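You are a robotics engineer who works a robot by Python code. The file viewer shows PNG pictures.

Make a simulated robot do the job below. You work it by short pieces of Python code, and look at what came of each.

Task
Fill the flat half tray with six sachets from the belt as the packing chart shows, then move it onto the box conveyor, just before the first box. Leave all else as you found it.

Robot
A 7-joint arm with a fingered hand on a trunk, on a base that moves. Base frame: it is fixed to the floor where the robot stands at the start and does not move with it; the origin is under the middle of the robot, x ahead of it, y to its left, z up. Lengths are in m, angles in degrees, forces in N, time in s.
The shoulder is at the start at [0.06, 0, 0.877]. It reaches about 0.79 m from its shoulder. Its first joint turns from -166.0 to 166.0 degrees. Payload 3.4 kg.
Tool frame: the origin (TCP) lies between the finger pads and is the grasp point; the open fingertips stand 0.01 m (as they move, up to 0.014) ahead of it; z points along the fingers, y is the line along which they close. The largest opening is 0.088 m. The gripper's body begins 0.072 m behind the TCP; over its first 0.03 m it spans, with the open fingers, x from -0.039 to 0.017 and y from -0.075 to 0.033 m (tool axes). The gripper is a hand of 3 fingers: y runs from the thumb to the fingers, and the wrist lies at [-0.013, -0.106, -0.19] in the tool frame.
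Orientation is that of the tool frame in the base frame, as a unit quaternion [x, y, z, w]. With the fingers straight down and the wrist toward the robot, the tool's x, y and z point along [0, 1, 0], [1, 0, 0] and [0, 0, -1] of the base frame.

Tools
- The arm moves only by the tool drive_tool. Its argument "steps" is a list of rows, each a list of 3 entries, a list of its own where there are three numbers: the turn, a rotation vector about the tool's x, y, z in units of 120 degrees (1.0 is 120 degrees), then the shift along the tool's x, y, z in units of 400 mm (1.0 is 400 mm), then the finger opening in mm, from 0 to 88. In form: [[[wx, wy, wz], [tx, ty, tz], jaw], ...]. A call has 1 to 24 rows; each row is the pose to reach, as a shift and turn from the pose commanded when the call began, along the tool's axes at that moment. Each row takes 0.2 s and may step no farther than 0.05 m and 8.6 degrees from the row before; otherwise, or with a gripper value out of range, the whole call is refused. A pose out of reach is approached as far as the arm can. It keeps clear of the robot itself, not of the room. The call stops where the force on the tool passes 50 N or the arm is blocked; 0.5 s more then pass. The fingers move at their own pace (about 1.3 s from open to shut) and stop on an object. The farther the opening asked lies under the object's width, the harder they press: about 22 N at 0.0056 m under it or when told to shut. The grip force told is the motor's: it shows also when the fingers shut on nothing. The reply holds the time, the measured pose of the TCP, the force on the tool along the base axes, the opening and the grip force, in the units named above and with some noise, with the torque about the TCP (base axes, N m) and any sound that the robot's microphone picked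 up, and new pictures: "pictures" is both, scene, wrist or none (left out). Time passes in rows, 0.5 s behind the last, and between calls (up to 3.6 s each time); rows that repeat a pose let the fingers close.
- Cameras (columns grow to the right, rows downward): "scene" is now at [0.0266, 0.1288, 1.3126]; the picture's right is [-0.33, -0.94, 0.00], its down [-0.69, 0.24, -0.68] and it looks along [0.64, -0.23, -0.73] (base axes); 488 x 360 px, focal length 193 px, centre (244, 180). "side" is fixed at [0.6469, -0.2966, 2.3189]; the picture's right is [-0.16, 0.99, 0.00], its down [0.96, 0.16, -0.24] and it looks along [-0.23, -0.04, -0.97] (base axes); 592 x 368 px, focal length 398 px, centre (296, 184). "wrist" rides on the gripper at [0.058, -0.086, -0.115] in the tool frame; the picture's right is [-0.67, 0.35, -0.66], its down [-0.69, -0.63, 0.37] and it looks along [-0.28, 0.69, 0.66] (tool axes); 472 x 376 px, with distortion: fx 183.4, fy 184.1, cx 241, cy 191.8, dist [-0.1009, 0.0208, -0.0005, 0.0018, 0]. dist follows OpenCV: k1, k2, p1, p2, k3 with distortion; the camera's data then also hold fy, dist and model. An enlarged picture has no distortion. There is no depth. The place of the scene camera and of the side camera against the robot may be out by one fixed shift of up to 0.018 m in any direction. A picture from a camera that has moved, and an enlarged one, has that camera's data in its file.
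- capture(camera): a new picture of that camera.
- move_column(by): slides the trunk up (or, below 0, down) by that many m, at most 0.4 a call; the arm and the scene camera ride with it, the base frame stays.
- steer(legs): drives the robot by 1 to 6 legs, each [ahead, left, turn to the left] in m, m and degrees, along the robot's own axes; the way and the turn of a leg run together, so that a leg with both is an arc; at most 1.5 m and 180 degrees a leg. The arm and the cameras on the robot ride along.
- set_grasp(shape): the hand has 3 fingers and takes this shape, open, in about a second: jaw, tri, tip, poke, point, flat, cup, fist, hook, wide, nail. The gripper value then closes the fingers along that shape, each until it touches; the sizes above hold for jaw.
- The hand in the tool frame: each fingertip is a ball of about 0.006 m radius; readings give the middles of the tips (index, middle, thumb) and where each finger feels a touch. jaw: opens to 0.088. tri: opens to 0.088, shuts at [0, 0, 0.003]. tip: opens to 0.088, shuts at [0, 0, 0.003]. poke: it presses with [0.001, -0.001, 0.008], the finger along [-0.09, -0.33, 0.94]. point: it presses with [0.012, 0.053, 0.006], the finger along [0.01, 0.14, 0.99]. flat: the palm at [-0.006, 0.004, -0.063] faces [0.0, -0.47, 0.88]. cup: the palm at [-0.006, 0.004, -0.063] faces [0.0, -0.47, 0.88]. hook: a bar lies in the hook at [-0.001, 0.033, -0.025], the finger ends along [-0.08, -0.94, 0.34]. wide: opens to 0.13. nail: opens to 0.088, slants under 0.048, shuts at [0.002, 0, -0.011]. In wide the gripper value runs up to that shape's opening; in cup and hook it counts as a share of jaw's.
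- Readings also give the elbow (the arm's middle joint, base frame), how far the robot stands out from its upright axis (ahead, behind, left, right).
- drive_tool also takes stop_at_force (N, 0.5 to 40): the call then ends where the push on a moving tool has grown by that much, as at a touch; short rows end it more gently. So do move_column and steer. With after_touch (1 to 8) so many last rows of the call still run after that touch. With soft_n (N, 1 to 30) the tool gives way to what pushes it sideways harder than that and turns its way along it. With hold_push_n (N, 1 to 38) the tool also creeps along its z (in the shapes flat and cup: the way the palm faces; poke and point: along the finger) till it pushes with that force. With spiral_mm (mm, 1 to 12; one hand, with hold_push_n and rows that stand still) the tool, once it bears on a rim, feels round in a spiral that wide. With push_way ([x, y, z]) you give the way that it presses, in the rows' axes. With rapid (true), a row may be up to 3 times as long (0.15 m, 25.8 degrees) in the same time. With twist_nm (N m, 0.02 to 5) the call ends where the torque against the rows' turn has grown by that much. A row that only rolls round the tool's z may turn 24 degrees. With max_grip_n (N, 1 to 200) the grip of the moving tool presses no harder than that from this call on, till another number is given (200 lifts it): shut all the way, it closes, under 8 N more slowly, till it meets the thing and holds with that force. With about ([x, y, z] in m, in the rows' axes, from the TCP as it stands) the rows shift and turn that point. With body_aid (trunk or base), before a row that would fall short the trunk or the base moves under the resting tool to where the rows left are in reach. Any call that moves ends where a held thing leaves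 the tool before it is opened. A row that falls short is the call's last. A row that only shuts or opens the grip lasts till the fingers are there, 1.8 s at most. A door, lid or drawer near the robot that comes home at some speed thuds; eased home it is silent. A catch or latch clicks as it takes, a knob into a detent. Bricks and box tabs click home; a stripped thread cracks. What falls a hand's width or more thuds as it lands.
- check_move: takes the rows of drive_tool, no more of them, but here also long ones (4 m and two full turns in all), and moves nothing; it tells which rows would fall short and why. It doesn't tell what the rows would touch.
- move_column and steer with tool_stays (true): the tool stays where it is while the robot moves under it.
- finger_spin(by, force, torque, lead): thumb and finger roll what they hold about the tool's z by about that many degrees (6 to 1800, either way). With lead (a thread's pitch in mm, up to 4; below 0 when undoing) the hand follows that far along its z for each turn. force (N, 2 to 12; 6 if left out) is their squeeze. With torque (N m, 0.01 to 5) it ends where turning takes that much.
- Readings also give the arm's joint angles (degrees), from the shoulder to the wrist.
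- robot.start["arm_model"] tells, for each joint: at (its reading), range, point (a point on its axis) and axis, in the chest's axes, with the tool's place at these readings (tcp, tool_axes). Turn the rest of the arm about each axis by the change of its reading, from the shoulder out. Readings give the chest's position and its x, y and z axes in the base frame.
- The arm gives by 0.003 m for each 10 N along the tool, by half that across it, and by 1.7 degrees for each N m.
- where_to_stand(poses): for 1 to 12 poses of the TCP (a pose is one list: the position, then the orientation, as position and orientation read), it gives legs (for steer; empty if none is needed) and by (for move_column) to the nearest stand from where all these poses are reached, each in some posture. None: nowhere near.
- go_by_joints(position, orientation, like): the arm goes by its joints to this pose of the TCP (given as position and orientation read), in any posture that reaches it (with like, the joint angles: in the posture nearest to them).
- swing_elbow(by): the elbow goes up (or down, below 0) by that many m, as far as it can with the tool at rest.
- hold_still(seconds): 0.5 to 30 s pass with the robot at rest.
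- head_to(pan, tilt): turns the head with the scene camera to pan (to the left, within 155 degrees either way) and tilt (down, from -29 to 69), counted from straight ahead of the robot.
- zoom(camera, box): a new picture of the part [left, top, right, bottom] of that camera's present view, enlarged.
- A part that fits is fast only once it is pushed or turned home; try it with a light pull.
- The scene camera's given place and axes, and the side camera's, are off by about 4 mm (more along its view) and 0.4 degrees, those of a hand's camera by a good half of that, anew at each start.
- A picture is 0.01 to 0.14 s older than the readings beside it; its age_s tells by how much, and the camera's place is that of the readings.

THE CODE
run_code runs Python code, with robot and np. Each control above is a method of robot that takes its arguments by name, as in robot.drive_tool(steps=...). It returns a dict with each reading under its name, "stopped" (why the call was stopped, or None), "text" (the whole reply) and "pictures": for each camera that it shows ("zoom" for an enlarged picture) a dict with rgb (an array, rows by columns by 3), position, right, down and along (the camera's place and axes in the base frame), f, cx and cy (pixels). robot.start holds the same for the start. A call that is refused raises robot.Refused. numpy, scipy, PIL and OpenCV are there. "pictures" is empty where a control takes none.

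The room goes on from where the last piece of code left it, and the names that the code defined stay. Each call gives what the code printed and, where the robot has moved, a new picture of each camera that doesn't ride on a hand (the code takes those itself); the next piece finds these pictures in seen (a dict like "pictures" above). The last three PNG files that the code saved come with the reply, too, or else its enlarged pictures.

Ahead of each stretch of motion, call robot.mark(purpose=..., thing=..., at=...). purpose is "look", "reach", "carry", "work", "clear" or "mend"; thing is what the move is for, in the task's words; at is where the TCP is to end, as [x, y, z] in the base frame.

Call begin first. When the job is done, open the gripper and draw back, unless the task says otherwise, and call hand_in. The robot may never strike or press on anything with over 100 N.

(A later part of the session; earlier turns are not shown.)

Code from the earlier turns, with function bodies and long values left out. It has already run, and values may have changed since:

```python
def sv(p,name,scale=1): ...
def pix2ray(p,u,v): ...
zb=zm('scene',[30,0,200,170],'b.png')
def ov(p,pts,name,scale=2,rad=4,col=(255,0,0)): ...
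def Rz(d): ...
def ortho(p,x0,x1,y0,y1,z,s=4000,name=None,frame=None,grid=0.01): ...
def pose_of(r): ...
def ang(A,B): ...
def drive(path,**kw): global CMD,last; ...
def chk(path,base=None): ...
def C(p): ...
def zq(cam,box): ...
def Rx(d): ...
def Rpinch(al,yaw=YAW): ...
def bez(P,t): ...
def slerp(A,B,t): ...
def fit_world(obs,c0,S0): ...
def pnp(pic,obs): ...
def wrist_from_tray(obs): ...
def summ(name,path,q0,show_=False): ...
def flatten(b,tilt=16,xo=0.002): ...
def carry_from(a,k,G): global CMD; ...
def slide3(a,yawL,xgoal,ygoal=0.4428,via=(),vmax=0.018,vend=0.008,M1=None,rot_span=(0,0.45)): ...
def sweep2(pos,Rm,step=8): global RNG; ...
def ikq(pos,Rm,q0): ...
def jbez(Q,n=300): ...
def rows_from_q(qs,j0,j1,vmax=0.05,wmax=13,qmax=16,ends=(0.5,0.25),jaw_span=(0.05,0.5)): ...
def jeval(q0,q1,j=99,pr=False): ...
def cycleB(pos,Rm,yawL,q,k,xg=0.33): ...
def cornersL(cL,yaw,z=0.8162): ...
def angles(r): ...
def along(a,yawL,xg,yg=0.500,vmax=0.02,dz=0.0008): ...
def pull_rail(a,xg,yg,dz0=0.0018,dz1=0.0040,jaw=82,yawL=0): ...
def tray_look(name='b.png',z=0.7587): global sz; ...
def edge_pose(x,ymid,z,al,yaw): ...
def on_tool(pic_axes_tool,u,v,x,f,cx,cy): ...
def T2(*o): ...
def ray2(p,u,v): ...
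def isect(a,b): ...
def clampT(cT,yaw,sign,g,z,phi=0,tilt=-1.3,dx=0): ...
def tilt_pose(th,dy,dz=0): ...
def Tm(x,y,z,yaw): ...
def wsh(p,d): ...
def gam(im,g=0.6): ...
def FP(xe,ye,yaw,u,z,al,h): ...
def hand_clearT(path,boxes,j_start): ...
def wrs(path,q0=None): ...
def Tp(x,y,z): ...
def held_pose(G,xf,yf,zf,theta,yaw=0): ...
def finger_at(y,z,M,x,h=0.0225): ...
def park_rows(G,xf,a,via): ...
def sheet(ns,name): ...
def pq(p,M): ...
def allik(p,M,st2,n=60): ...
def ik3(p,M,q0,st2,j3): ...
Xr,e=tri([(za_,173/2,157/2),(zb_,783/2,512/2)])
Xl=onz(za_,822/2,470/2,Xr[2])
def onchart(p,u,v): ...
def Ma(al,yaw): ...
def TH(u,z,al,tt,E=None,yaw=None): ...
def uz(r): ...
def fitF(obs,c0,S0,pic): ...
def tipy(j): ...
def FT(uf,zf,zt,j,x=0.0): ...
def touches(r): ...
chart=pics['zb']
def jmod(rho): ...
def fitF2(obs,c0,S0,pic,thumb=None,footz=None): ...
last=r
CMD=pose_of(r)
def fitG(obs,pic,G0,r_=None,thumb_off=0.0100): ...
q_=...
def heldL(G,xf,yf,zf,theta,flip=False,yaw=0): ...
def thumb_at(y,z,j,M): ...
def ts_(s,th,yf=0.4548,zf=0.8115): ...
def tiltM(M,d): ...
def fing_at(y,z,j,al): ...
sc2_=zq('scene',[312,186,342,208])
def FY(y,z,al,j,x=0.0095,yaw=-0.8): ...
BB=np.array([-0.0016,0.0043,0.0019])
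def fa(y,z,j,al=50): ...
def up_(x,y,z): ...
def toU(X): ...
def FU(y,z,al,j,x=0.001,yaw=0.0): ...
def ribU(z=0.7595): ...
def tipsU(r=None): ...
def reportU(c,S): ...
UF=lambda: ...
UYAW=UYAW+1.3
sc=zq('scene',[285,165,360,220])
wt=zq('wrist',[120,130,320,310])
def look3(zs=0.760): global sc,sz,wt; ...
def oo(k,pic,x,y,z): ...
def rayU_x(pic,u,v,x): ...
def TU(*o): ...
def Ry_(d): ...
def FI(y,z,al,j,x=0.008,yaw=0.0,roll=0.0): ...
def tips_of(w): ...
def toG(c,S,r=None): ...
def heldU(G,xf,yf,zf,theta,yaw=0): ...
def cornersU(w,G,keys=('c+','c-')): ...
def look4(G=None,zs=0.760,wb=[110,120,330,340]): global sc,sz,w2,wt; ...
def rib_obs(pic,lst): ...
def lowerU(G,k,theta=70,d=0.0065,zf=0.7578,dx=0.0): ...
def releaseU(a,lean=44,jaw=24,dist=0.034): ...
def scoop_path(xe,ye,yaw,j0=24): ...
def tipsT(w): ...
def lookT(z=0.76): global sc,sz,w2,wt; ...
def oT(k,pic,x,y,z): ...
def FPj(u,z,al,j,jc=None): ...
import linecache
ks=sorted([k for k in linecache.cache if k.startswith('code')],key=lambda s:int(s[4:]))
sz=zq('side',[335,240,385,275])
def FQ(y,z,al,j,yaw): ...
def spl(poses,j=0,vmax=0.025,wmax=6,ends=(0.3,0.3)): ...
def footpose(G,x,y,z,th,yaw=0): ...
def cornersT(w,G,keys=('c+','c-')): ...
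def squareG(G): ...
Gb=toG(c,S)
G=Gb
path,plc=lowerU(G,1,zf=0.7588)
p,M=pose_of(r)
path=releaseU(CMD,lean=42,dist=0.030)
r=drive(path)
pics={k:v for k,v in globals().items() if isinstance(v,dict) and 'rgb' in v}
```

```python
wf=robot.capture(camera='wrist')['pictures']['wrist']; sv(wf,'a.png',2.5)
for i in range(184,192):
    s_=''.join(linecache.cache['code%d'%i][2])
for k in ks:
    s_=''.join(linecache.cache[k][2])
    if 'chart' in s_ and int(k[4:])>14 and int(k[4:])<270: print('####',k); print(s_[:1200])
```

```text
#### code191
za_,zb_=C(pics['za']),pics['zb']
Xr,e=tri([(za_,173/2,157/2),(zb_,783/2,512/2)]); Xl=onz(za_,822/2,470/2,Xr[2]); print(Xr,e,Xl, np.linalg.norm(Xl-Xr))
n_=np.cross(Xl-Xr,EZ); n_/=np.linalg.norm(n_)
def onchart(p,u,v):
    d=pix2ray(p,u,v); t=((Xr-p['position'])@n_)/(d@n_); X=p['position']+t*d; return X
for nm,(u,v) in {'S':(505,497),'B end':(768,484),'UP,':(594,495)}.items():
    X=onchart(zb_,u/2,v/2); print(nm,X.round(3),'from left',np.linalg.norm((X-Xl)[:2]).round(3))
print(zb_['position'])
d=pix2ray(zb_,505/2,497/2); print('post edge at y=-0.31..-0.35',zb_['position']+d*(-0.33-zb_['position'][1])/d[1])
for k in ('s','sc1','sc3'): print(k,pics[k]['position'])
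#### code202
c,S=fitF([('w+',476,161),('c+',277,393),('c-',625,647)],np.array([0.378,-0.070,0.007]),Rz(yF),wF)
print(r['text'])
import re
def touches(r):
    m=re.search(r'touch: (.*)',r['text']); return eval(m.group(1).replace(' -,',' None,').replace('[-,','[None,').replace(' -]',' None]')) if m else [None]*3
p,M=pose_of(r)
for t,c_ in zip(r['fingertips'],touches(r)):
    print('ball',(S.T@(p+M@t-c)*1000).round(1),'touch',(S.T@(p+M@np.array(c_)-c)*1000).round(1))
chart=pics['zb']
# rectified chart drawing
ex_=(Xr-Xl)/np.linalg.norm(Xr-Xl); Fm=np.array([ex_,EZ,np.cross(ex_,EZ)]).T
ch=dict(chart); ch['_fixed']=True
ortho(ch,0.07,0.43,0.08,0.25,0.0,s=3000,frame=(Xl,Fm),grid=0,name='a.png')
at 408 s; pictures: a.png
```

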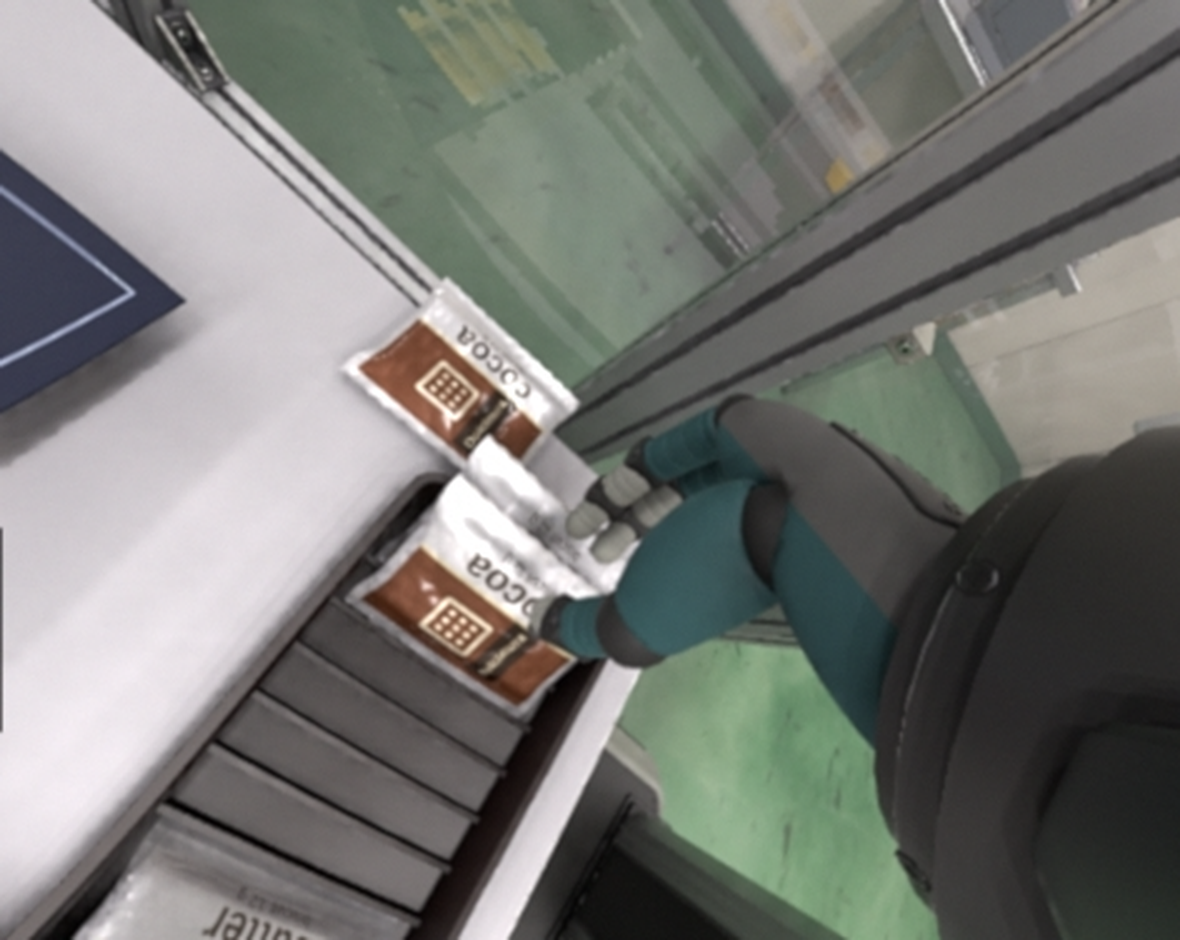

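```python
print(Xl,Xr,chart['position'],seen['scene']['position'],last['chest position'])
for nm,(u,v) in {'S':(505,497),'B end':(768,484),'UP,':(594,495)}.items():
    X=onchart(chart,u/2,v/2); print(nm,X.round(3),'from left',np.linalg.norm((X-Xl)[:2]).round(3))
d=pix2ray(chart,505/2,497/2)
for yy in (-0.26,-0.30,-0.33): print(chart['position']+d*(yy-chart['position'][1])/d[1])
d=pix2ray(chart,300/2,600/2)
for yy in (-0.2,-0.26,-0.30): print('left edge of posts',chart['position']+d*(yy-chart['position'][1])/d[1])
sv(sc2_,'c.png',1); sv(pics['sd'],'b.png',2)
s_=''.join(linecache.cache['code5'][2]); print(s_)
```

```text
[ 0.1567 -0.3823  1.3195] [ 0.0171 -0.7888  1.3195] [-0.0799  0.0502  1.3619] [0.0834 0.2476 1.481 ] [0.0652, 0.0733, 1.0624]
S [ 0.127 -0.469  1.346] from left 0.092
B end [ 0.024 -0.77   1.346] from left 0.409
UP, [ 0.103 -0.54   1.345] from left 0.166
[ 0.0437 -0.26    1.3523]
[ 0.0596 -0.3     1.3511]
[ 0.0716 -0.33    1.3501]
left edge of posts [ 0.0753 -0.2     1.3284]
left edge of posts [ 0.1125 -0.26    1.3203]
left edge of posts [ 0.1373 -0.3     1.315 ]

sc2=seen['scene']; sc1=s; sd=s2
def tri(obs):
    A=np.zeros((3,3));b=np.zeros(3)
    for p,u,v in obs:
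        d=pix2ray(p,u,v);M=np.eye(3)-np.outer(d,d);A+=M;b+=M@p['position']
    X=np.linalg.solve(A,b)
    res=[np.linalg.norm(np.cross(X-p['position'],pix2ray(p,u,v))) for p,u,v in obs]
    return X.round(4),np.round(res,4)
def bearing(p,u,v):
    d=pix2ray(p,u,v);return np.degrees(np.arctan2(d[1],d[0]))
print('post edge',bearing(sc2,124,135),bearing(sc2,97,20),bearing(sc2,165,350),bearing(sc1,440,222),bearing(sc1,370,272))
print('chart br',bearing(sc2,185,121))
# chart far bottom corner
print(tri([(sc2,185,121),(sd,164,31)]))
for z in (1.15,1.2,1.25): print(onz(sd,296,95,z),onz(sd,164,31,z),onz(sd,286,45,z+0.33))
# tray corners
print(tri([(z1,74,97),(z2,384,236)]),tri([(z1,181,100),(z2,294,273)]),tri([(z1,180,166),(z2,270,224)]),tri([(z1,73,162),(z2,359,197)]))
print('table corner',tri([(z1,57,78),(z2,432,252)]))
at 408 s; pictures: c.png, b.png
```

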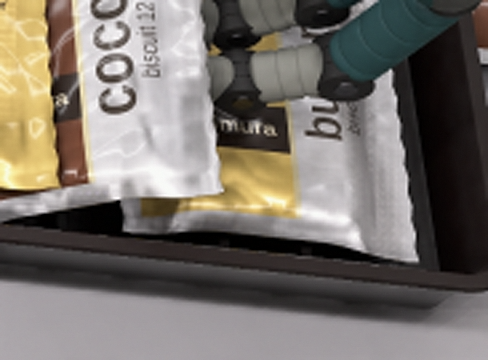

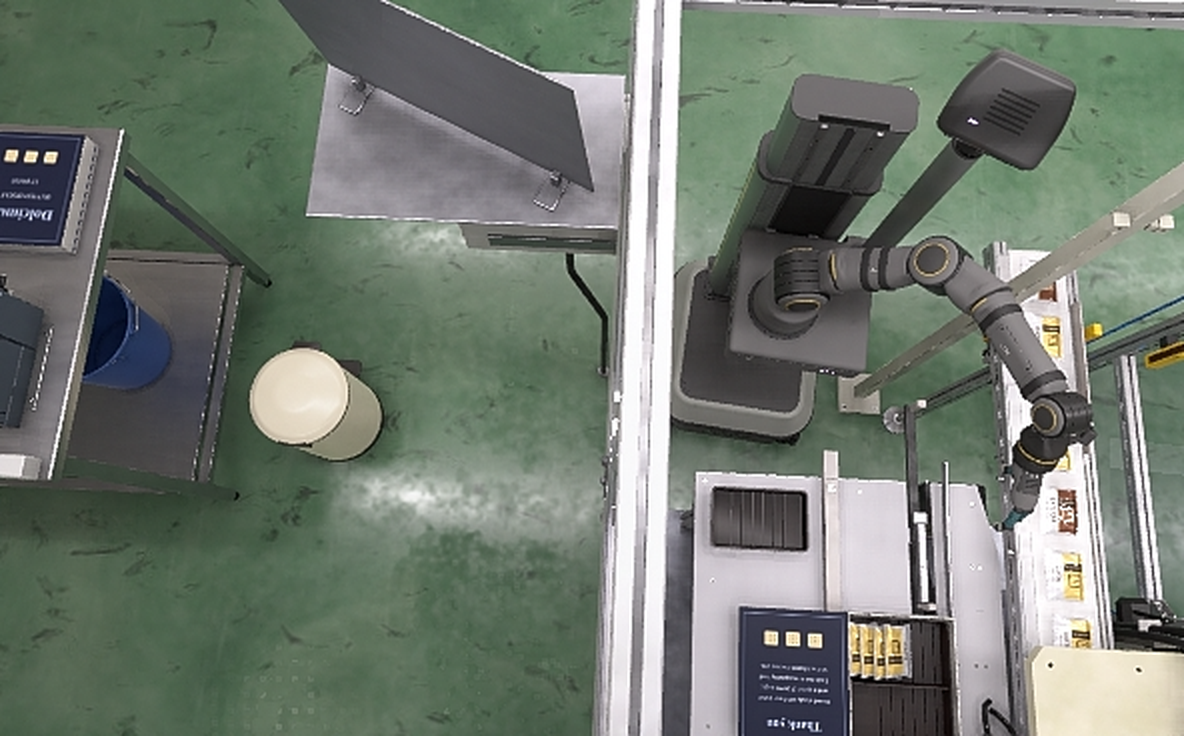

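```python
def FY(y,z,al,j,x=0.001,yaw=-180.0):
    "tool pose with the mean finger ball at U(x,y,z) (mm for y,z), hand yawed"
    M=Rpinch(al,UYAW+yaw); h=0.0212-(30-j)/2000
    return (up_(x,y/1000,z/1000)-M@np.array([-0.002,h,0.003])-BB,M,j)
def yawpath(p0,al0,yw0,p1,al1,yw1,ctrl,n,j,almid=62,ends=(0.55,0.55),fix0=np.eye(3),fix1=np.eye(3)):
    w=np.ones(n); w[0]=ends[0]; w[-1]=ends[1]; ts=np.cumsum(w)/w.sum(); out=[]
    for t in ts:
        al=bez([np.array([al0]),np.array([almid]),np.array([almid]),np.array([al1])],t)[0]
        F=slerp(fix0,fix1,t)
        out.append((bez([p0]+ctrl+[p1],t),Rpinch(al,UYAW+yw0+(yw1-yw0)*t)@F,j))
    return out
M0=CMD[1]; al0=np.degrees(np.arcsin(-M0[2,2])); yw0=np.degrees(np.arctan2(M0[1,0],M0[0,0]))-UYAW; print(al0,yw0)
pre=FY(121,815,58,28)
fix0=Rpinch(al0,UYAW+yw0).T@M0
sw=yawpath(CMD[0],al0,yw0,pre[0],58,-180,[up_(0,-0.075,0.862)-BB,up_(0,0.10,0.875)-BB],23,28,fix0=fix0)
print([round(ang(a[1],b[1]),1) for a,b in zip([CMD]+sw,sw)])
for w in sw[::2]: print(tips_of(w))
print(chk(sw)); qs=summ('sw',sw,last['joint angles'],show_=True); wrs(sw)
```

```text
74.53841471547376 -2.4363141233303596
[np.float64(4.5), np.float64(8.2), np.float64(8.2), np.float64(8.1), np.float64(8.1), np.float64(8.1), np.float64(8.1), np.float64(8.1), np.float64(8.1), np.float64(8.1), np.float64(8.1), np.float64(8.1), np.float64(8.0), np.float64(8.0), np.float64(8.0), np.float64(8.0), np.float64(8.0), np.float64(8.0), np.float64(8.0), np.float64(8.0), np.float64(8.0), np.float64(8.0), np.float64(4.4)]
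[array([  2.4, -96.3, 823.5]), array([-12.5, -95.4, 824.9]), array([  1.4, -58.2, 836.4])]
[array([ -2.4, -89.2, 830.4]), array([-16.5, -84.3, 831.8]), array([  7. , -53. , 845.3])]
[array([ -6.8, -74.3, 836.4]), array([-19.1, -65.7, 837.7]), array([ 11.7, -42.7, 852.8])]
[array([-10.8, -53.3, 841.2]), array([-20.2, -41.7, 842.5]), array([ 15.4, -28.4, 858.8])]
[array([-13.9, -27.9, 844.5]), array([-19.7, -14.2, 845.8]), array([ 17.7, -11.4, 863.2])]
[array([-16. ,   0.1, 846.3]), array([-17.8,  14.9, 847.6]), array([ 18.5,   7.2, 865.7])]
[array([-17. ,  28.9, 846.2]), array([-14.7,  43.6, 847.5]), array([ 17.8,  26.3, 866.3])]
[array([-16.8,  56.7, 844.2]), array([-10.5,  70.2, 845.4]), array([ 15.6,  44.7, 864.8])]
[array([-15.4,  81.5, 839.9]), array([ -5.6,  92.8, 841.1]), array([ 12.2,  61.3, 861. ])]
[array([-13. , 101.7, 833.2]), array([ -0.4, 109.9, 834.4]), array([  7.8,  74.9, 854.8])]
[array([ -9.7, 115.3, 823.8]), array([  4.6, 119.7, 825.1]), array([  2.7,  84.1, 846. ])]
[array([ -6.8, 120.2, 814.6]), array([  8.1, 121.5, 815.9]), array([ -1.4,  87.4, 837.3])]
every row is in reach
fingertips at the last pose, as now bent (base frame): [[0.505, 0.144, 0.812], [0.519, 0.146, 0.812], [0.514, 0.114, 0.832]]
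sw 23 end [ 48.  89.  86. 105.  93. -82. 141.] lim 14 err 0.0000 pole 0.250 self 0.124 dq 10
    [ 0.52  -0.109  0.831] [ 69.  82.  82. 107.  79. -92. -52.] pole 0.250
    [ 0.521 -0.107  0.835] [ 69.  83.  83. 105.  81. -95. -45.] pole 0.250
    [ 0.521 -0.102  0.839] [ 68.  83.  84. 104.  84. -97. -38.] pole 0.250
    [ 0.521 -0.096  0.842] [ 67.  84.  85. 103.  86. -98. -30.] pole 0.250
    [ 0.521 -0.089  0.845] [ 67.  85.  86. 103.  88. -99. -22.] pole 0.250
    [ 0.521 -0.08   0.848] [  66.   85.   87.  103.   90. -100.  -13.] pole 0.250
    [ 0.521 -0.07   0.851] [  66.   86.   88.  103.   92. -101.   -4.] pole 0.250
    [ 0.521 -0.06   0.853] [  65.   87.   89.  103.   94. -101.    6.] pole 0.250
    [ 0.522 -0.049  0.854] [  64.   87.   90.  104.   95. -100.   15.] pole 0.250
    [ 0.522 -0.037  0.856] [  63.   88.   90.  104.   97. -100.   25.] pole 0.250
    [ 0.522 -0.025  0.857] [ 62.  88.  91. 105.  98. -99.  35.] pole 0.250
    [ 0.522 -0.013  0.857] [ 61.  88.  91. 106.  99. -97.  45.] pole 0.250
    [ 0.522 -0.     0.857] [ 59.  88.  91. 106.  99. -96.  55.] pole 0.250
    [0.522 0.011 0.856] [ 58.  89.  91. 106.  99. -95.  64.] pole 0.250
    [0.522 0.023 0.855] [ 56.  89.  91. 107.  99. -93.  74.] pole 0.250
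    [0.522 0.033 0.853] [ 55.  89.  91. 107.  99. -91.  83.] pole 0.250
    [0.522 0.043 0.851] [ 54.  89.  90. 107.  99. -90.  93.] pole 0.250
    [0.522 0.052 0.848] [ 52.  89.  90. 107.  98. -88. 102.] pole 0.250
    [0.522 0.06  0.844] [ 51.  89.  89. 107.  97. -86. 111.] pole 0.250
    [0.522 0.066 0.84 ] [ 50.  89.  88. 106.  96. -85. 119.] pole 0.250
    [0.522 0.071 0.835] [ 49.  89.  87. 106.  95. -84. 128.] pole 0.250
    [0.522 0.073 0.83 ] [ 49.  89.  87. 106.  94. -82. 136.] pole 0.250
    [0.521 0.074 0.826] [ 48.  89.  86. 105.  93. -82. 141.] pole 0.250
min wrist y -0.005, elbow y -0.158
at 408 s; pictures: scene, side
```

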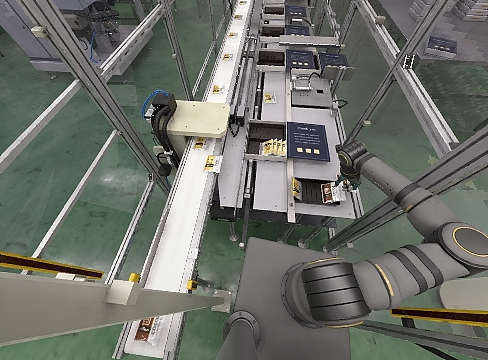

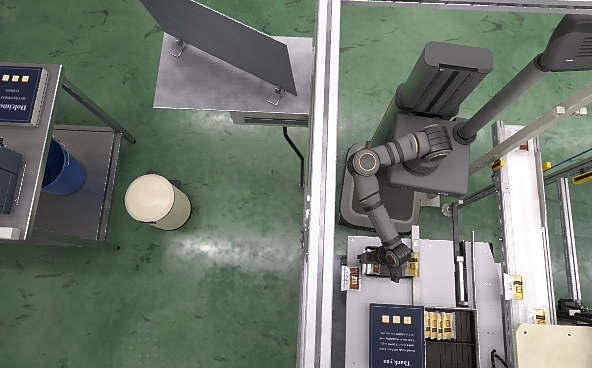

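```python
robot.mark(purpose='reach',thing='butter sachet for place 3',at=sw[-1][0].tolist())
r=drive(sw)
print(tipsU(),r['fingertips'])
look4(wb=[110,120,330,340])
p,M=pose_of(last); ov(C(sc),ribU()[1::2]+[p+M@np.array(t)+BB for t in last['fingertips']],'b.png')
```

```text
{'time_s': 413.4, 'position': [0.5126, 0.1314, 0.8227], 'orientation': [-0.05, 0.96, -0.275, 0.014], 'ft_force': [1.0, -0.8, -0.6], 'gripper_width': 0.0265, 'grasp_force': 0.0, 'joint angles': [47.1, 81.3, 81.6, 104.7, 99.7, -75.9, 139.7], 'stopped': None}
[array([ -3. , 120.6, 811.6]), array([ 10.6, 120.7, 811.8]), array([  1.5,  86.2, 833.4])] [[0.0044, 0.0195, 0.0031], [-0.0092, 0.0195, 0.0029], [-0.0001, -0.0212, 0.0029]]
at 413 s; pictures: scene, side, a.png, c.png, b.png
```

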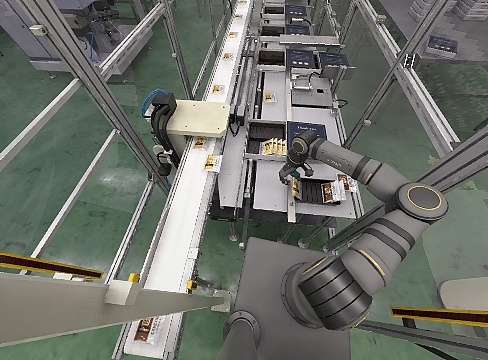

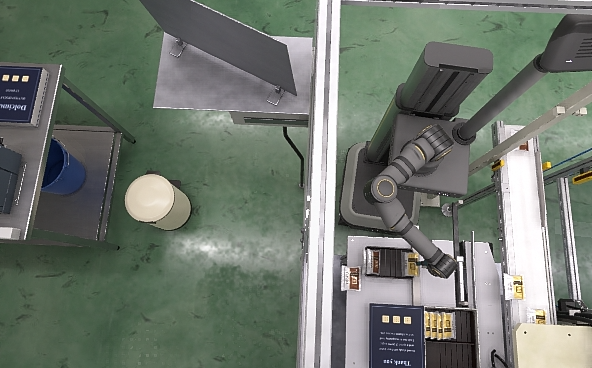

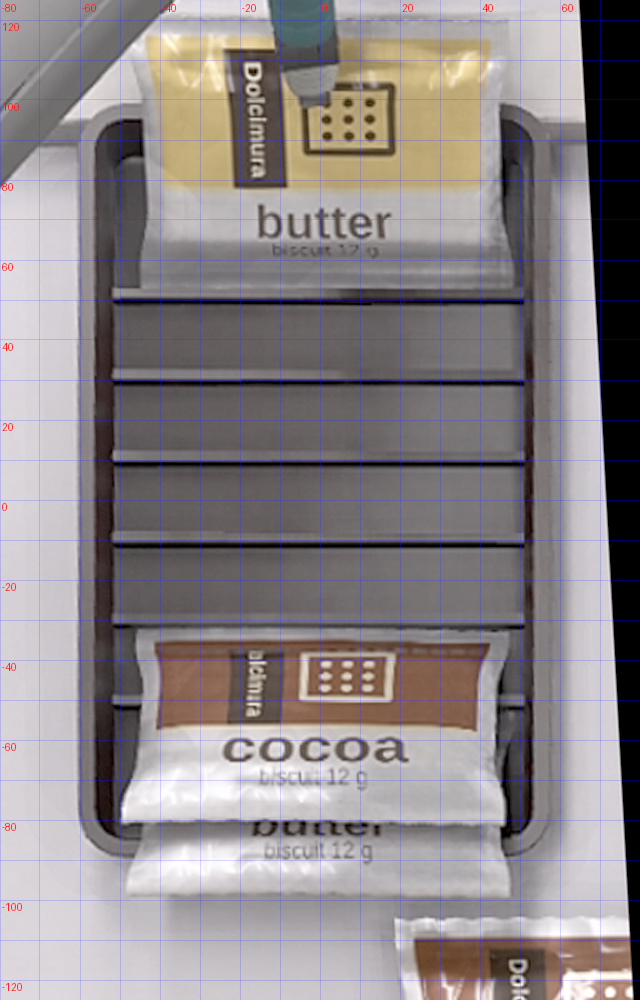

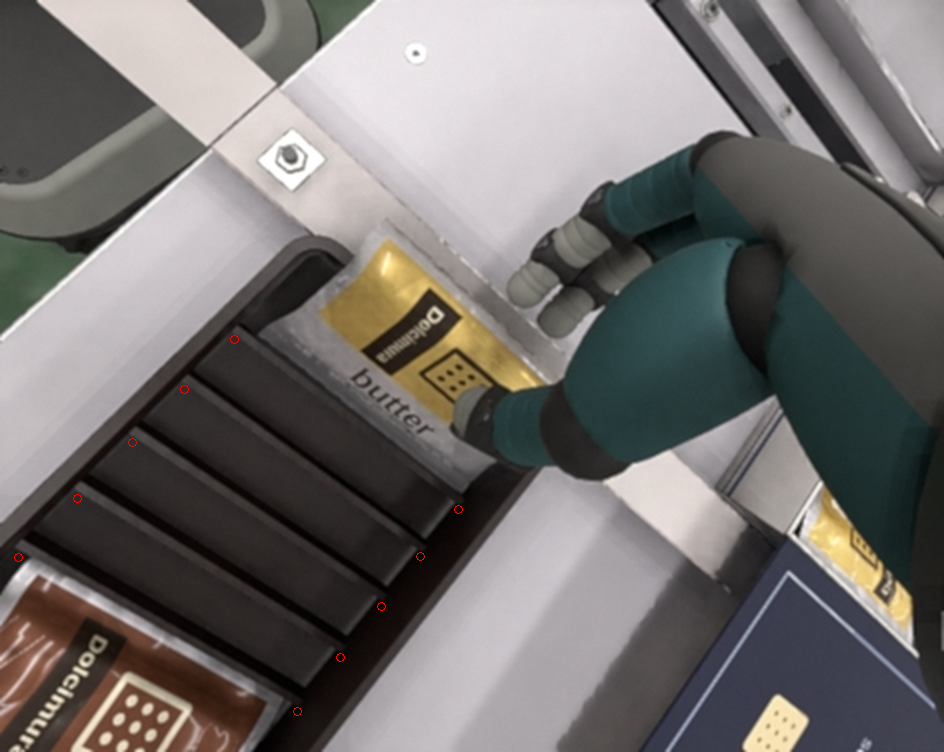

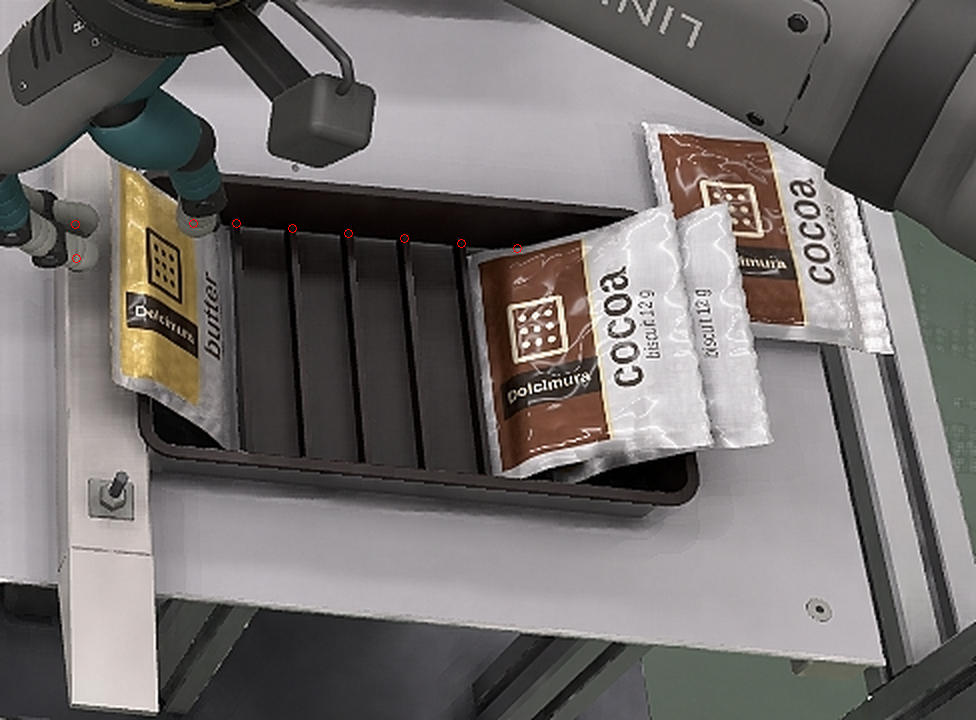

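```python
r=robot.capture(camera='wrist'); print(r.get('position'),last['position'],CMD[0])
obs=rib_obs(wt,[(5,-1,238,326),(4,-1,187,377),(3,-1,135,429),(2,-1,80,483),(1,-1,22,542),(5,1,462,501),(4,1,424,549),(3,1,385,597),(2,1,344,648),(1,1,302,701)])
v=pnp(wt,obs); print('bias U',(Rz(UYAW).T@v[:3]*1000).round(1),'BB U',(Rz(UYAW).T@BB*1000).round(1))
wq=wrist_from_tray(obs)
print('idx',TU((wq,530,287),(sc,82,250)),'mid',TU((wq,560,315),(sc,82,218)),'thumb',TU((wq,475,415),(sc,198,218)))
c1,S1=fit_world([('c-',wq,387,218),('c-',sc,113,383),oo('c-',sz,-49.3,120.7,.76),oo('c+',sz,46,120.3,.76),('w-',wq,255,334)],up_(0,0.08,0.78),Rz(UYAW)@Rx(43)); reportU(c1,S1)
```

```text
None [0.5126, 0.1314, 0.8227] [0.5102 0.1309 0.8263]
shift mm [0.2 1.1 2.9] rot [ 0.12 -0.03 -0.17] [-0.6  0.8  0.1 -0.1 -0.1 -0.1  0.   0.2 -0.3 -0.2  0.1  0.2  0.4 -0.5  0.3 -0.1  0.4 -0.3 -0.2  0.1]
bias U [0.3 1.1 2.9] BB U [-1.1  4.4  1.9]
shift mm [0.2 1.1 2.9] rot [ 0.12 -0.03 -0.17] [-0.6  0.8  0.1 -0.1 -0.1 -0.1  0.   0.2 -0.3 -0.2  0.1  0.2  0.4 -0.5  0.3 -0.1  0.4 -0.3 -0.2  0.1]
idx [ -2.4 119.2 815.7] mid [ 10.1 119.2 816.3] thumb [  2.3  84.3 834.5]
res [-0.2 -1.1  0.4 -0.1 -0.2  0.1 -0.1  0.6  0.   0. ]
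c+ [ 47.7 107.2 803.7]
c- [-45.3 107.3 804.2]
w+ [ 47.4  52.4 755.5]
w- [-45.6  52.5 756. ]
tilt 41.4
at 413 s; pictures: none, as the robot has not moved
```

```python
W=[(120,809,58),(118,800,58),(113,794,58),(106,792.3,58.5),(99,792,59.5),(93,792.2,61),(89.7,792.4,62)]
path=[FY(y+2,z,a,28,x=-0.001) for y,z,a in W]
print(chk(path))
robot.mark(purpose='reach',thing='butter sachet for place 3',at=path[-1][0].tolist())
r=drive(path)
print(tipsU(),touches(r),(np.array(r['position'])-CMD[0])*1000)
look4(wb=[110,120,330,340])
p,M=pose_of(last); ov(C(sc),ribU()[1::2]+[p+M@np.array(t)+BB for t in last['fingertips']],'b.png')
```

```text
every row is in reach
fingertips at the last pose, as now bent (base frame): [[0.506, 0.116, 0.789], [0.52, 0.118, 0.789], [0.515, 0.081, 0.808]]
{'time_s': 415.3, 'position': [0.5149, 0.1022, 0.8011], 'orientation': [-0.052, 0.968, -0.245, 0.013], 'ft_force': [0.2, 0.2, 0.0], 'gripper_width': 0.0265, 'grasp_force': 0.0, 'joint angles': [53.4, 84.6, 79.9, 105.1, 99.1, -72.9, 133.3], 'stopped': None}
[array([ -3.8,  92.1, 791. ]), array([  9.8,  92.2, 791.2]), array([  0.8,  56.4, 810.5])] [None, None, None] [ 3.4893  1.5408 -1.5322]
at 416 s; pictures: scene, side, a.png, c.png, b.png
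```

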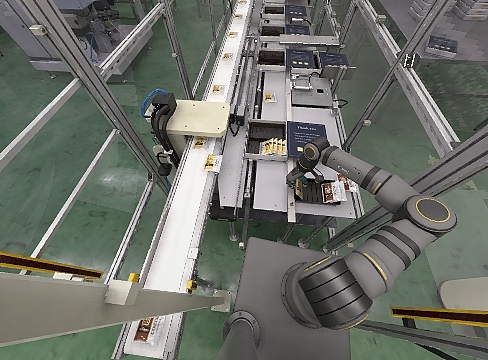

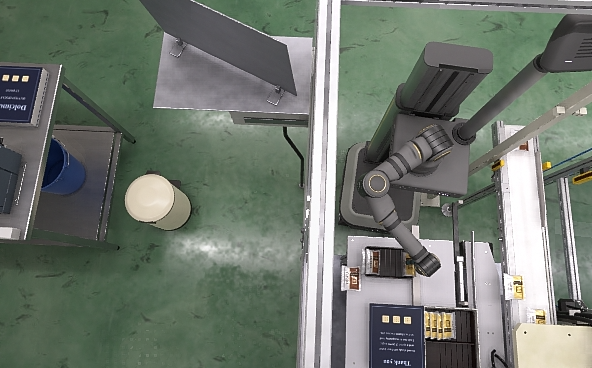

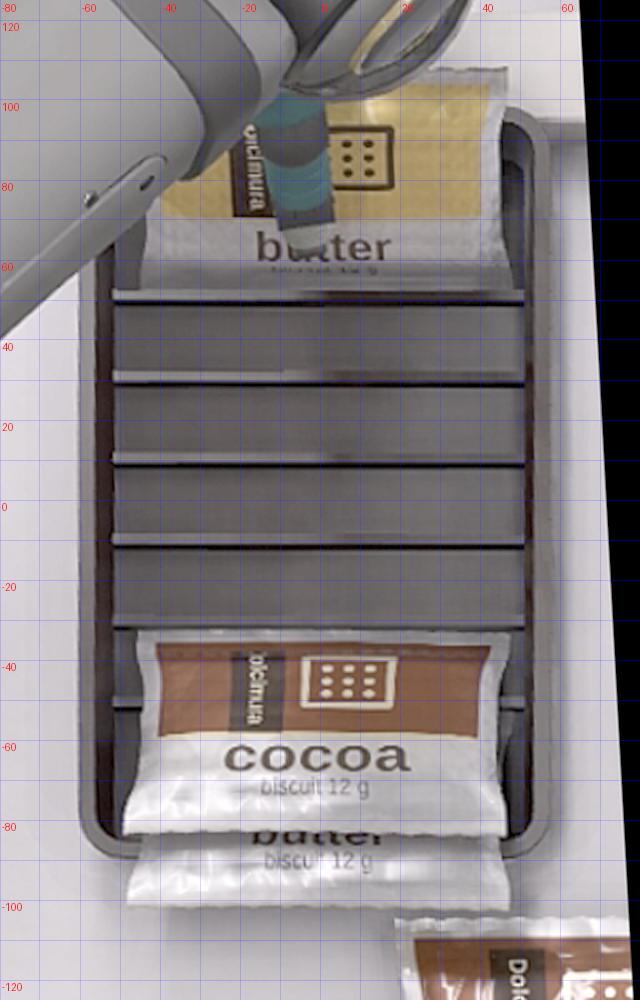

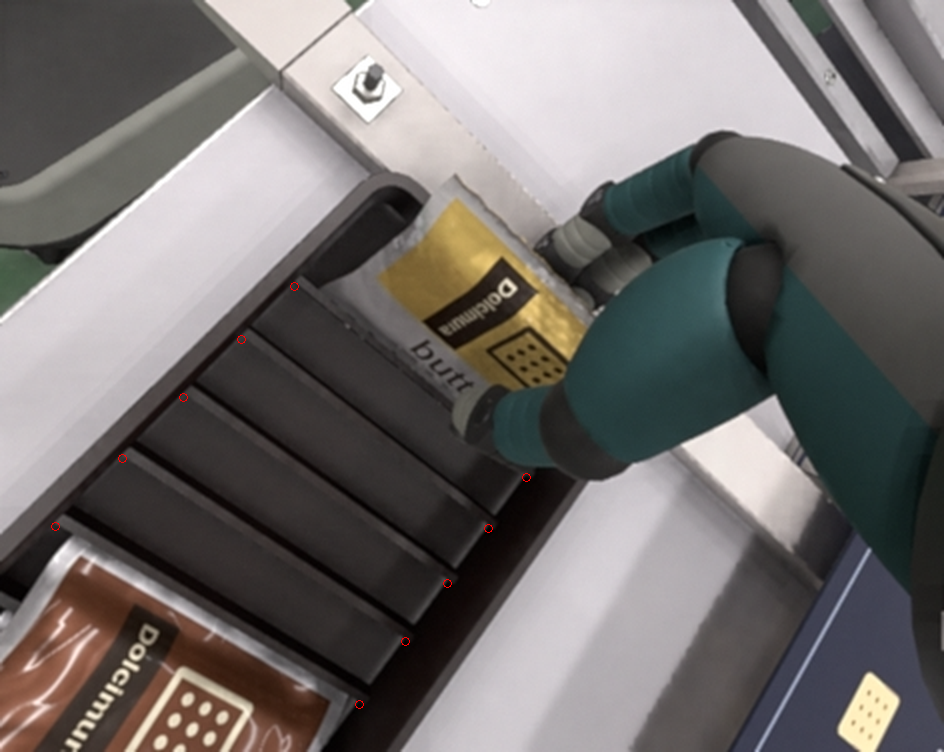

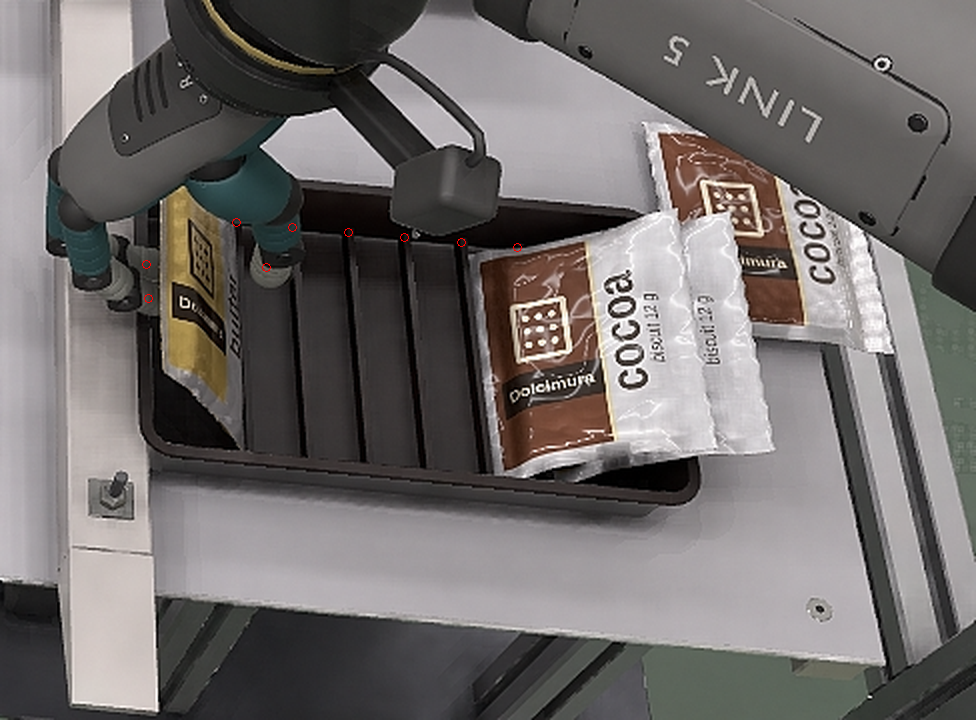

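```python
szb=zq('side',[350,240,395,283]); gam(ortho(szb,-0.07,0.07,-0.125,-0.02,0.76,s=7000,frame=UF())).save('a.png')
scb=zq('scene',[318,175,352,207]); sv(scb,'b.png',2)
wb_=zq('wrist',[0,200,200,376]); sv(wb_,'c.png',2)
```

```text
at 421 s; pictures: a.png, b.png, c.png
```

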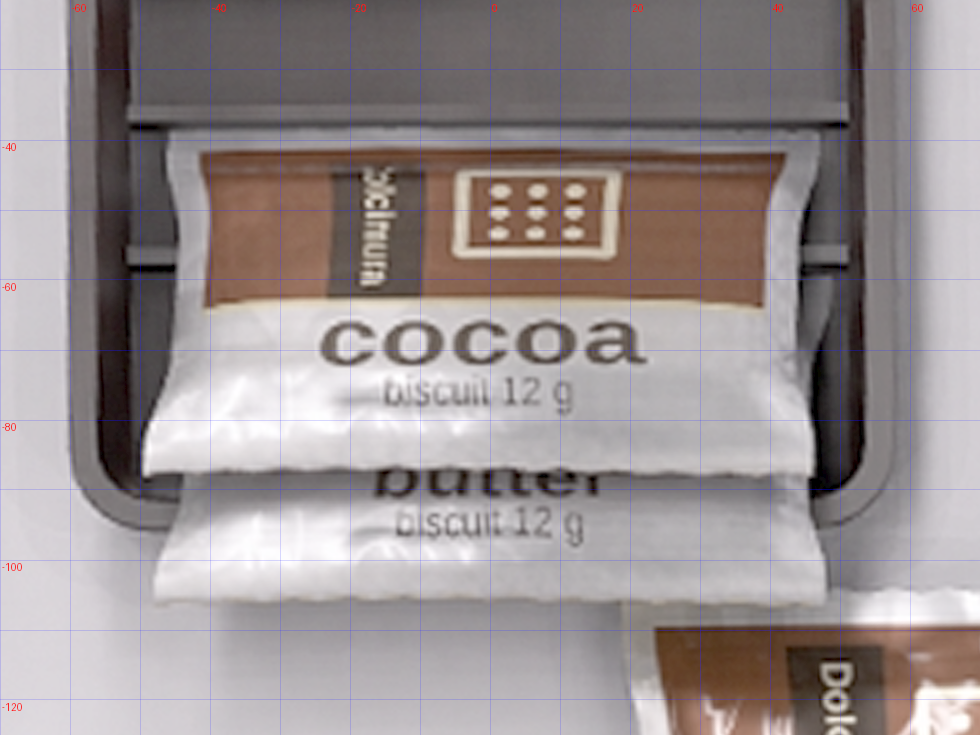

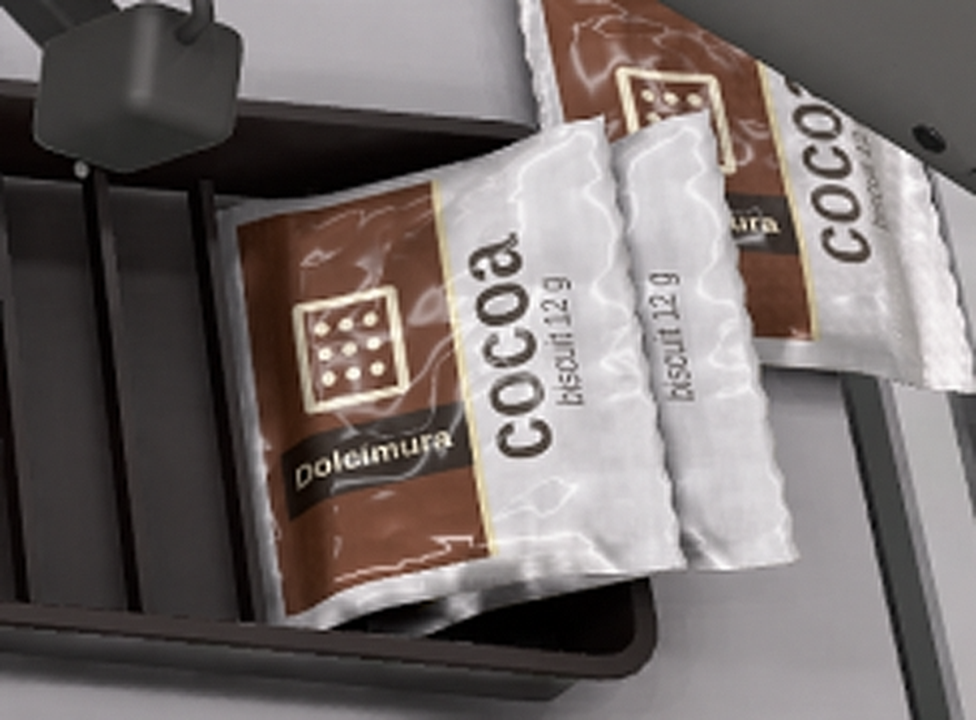

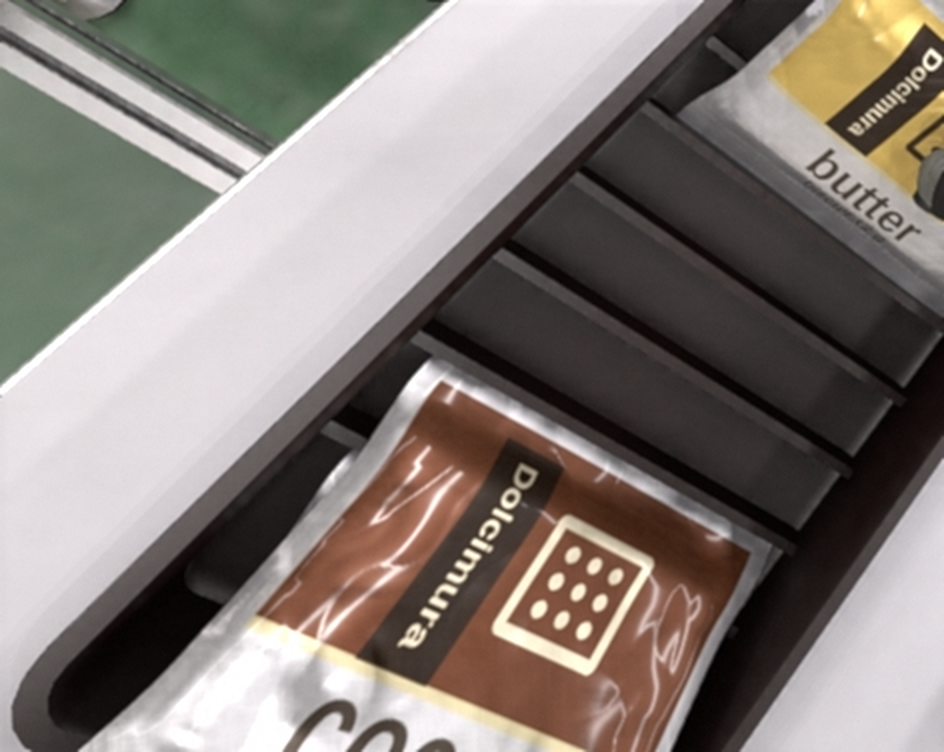

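```python
look4(wb=[110,120,330,340])
p,M=pose_of(last); ov(C(sc),[p+M@np.array(t)+BB for t in last['fingertips']],'b.png'); sv(wt,'c.png',2)
```

```text
at 425 s; pictures: a.png, b.png, c.png
```

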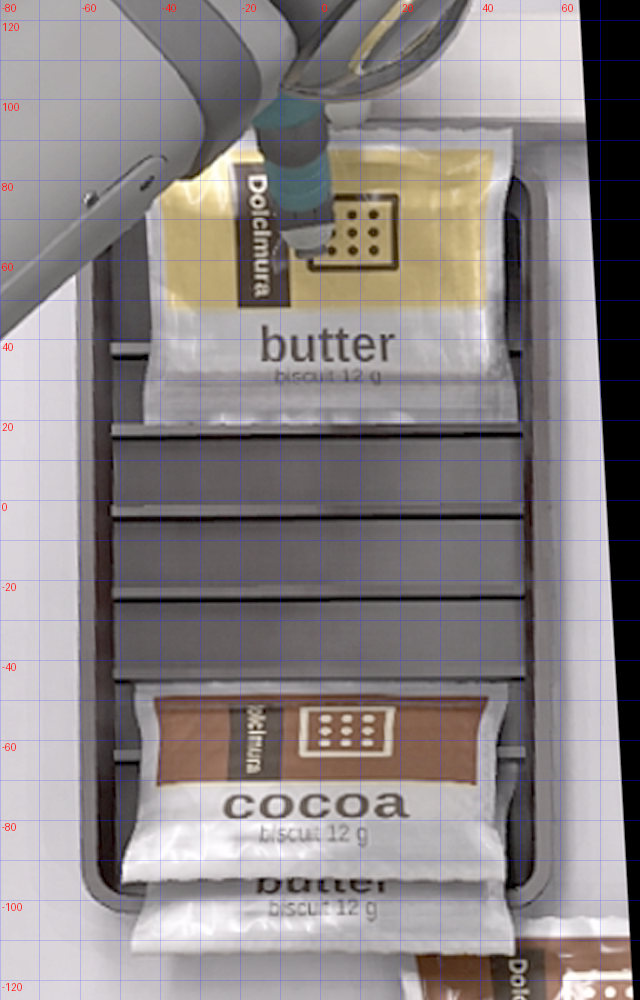

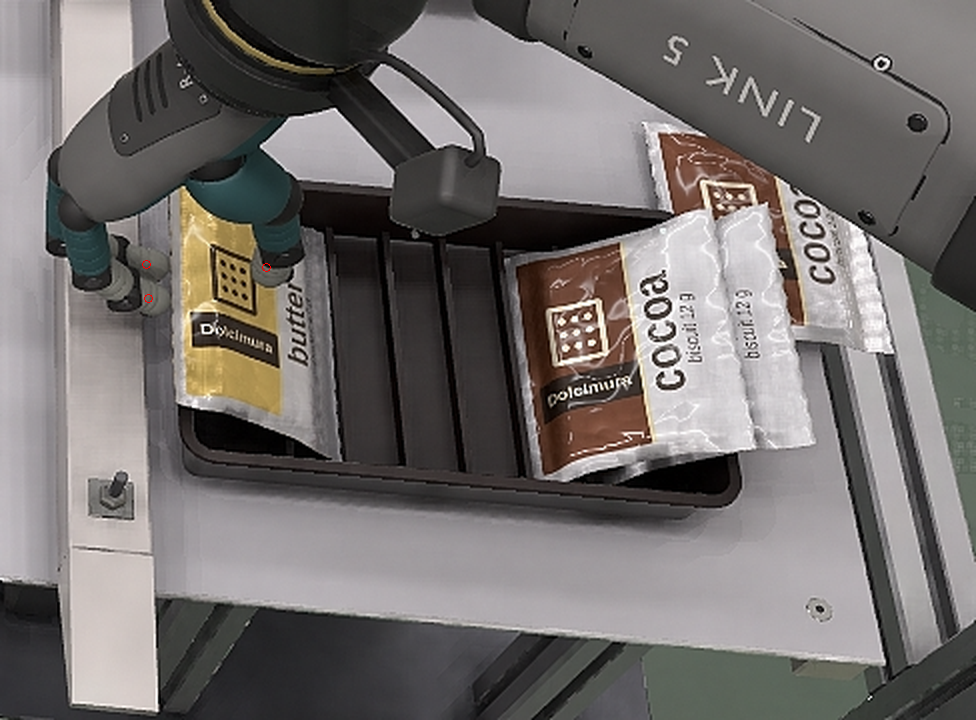

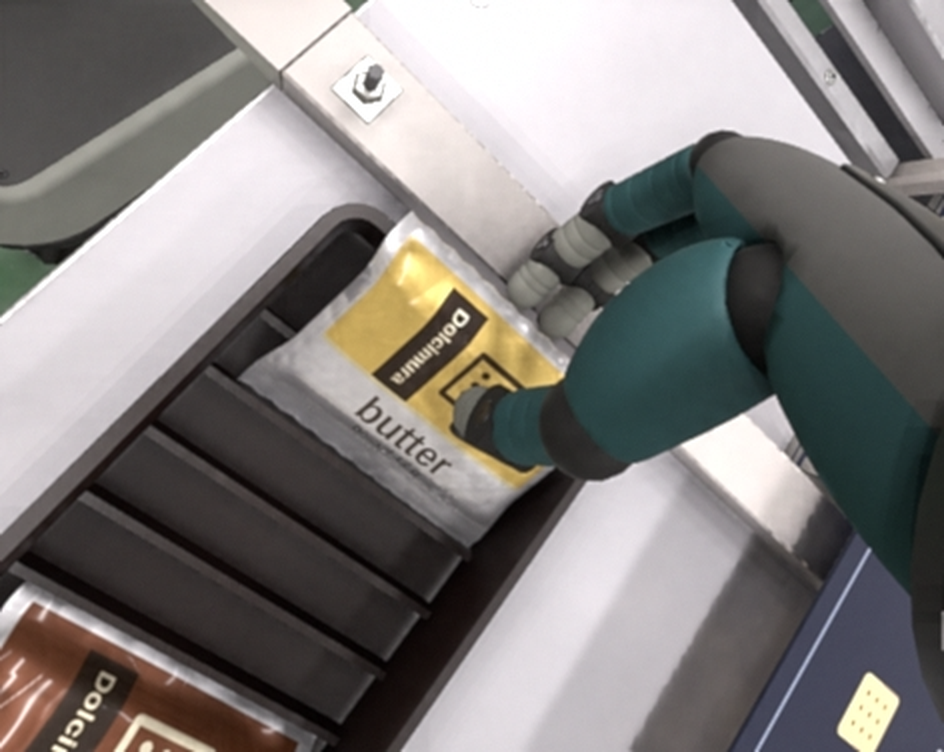

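```python
obs=rib_obs(wt,[(5,-1,300,278),(4,-1,247,331),(3,-1,189,389),(2,-1,128,449),(1,-1,62,517),(5,1,530,472),(4,1,491,523),(3,1,450,578),(2,1,408,636),(1,1,361,699)])
wq=wrist_from_tray(obs)
print('416 s'); c1,S1=fit_world([('c-',wq,456,176),('c-',sc,163,372),oo('c+',sz,47,108,.76),('w-',wq,316,288),('w-',sc,243,448)],up_(0,0.07,0.786),Rz(UYAW)@Rx(56)); reportU(c1,S1)
p,M=pose_of(last); bb=wq['position']-wt['position']; print([(S1.T@(p+M@np.array(t)+bb-c1)*1000).round(1) for t in last['fingertips']])
print('now'); c1,S1=fit_world([('c-',wq,414,211),('c-',sc,177,403),oo('c+',sz,48,93,.76),('w-',wq,238,378),('w-',sc,340,460),oo('w-',sz,-44,19,.76),oo('w+',sz,49,19.5,.76)],up_(0,0.05,0.775),Rz(UYAW)@Rx(30)); reportU(c1,S1)
print([(S1.T@(p+M@np.array(t)+bb-c1)*1000).round(1) for t in last['fingertips']])
sz_prev=sz
look4(wb=[110,120,330,340]); sv(sc,'b.png',2); sv(wt,'c.png',2)
```

```text
shift mm [-1.8  1.7  3.5] rot [ 0.18  0.12 -0.3 ] [-1.   0.7 -0.8  0.5 -0.2 -0.3 -0.1 -0.1 -0.3 -1.1 -0.4  0.8  0.3  0.7  0.8  0.2  0.6 -0.2  1.3 -0.9]
416 s
res [ 0.2 -0.8  0.3 -1.5  0.2 -0.7  1.7  1.6  0.5  2.9]
c+ [ 47.9  90.4 821.3]
c- [-44.9  93.8 816.8]
w+ [ 49.3  49.3 761. ]
w- [-43.5  52.7 756.5]
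tilt 55.8
[array([ -7. ,  13.3, -12.4]), array([  6.6,  13.3, -13.1]), array([-0.2,  9.3, 27.8])]
now
res [-0.5 -0.  -0.2 -0.6  0.4 -0.1 -0.1 -0.   0.5  1.   0.6  0.6 -0.3  0.3]
c+ [ 48.9  83.2 796.2]
c- [-44.1  84.3 792.8]
w+ [ 49.3  18.8 761.9]
w- [-43.6  19.9 758.5]
tilt 28.1
[array([-6.8, 40.7, -4.1]), array([ 6.8, 40.8, -4.6]), array([-1.1, 18.4, 29.7])]
at 428 s; pictures: a.png, b.png, c.png
```

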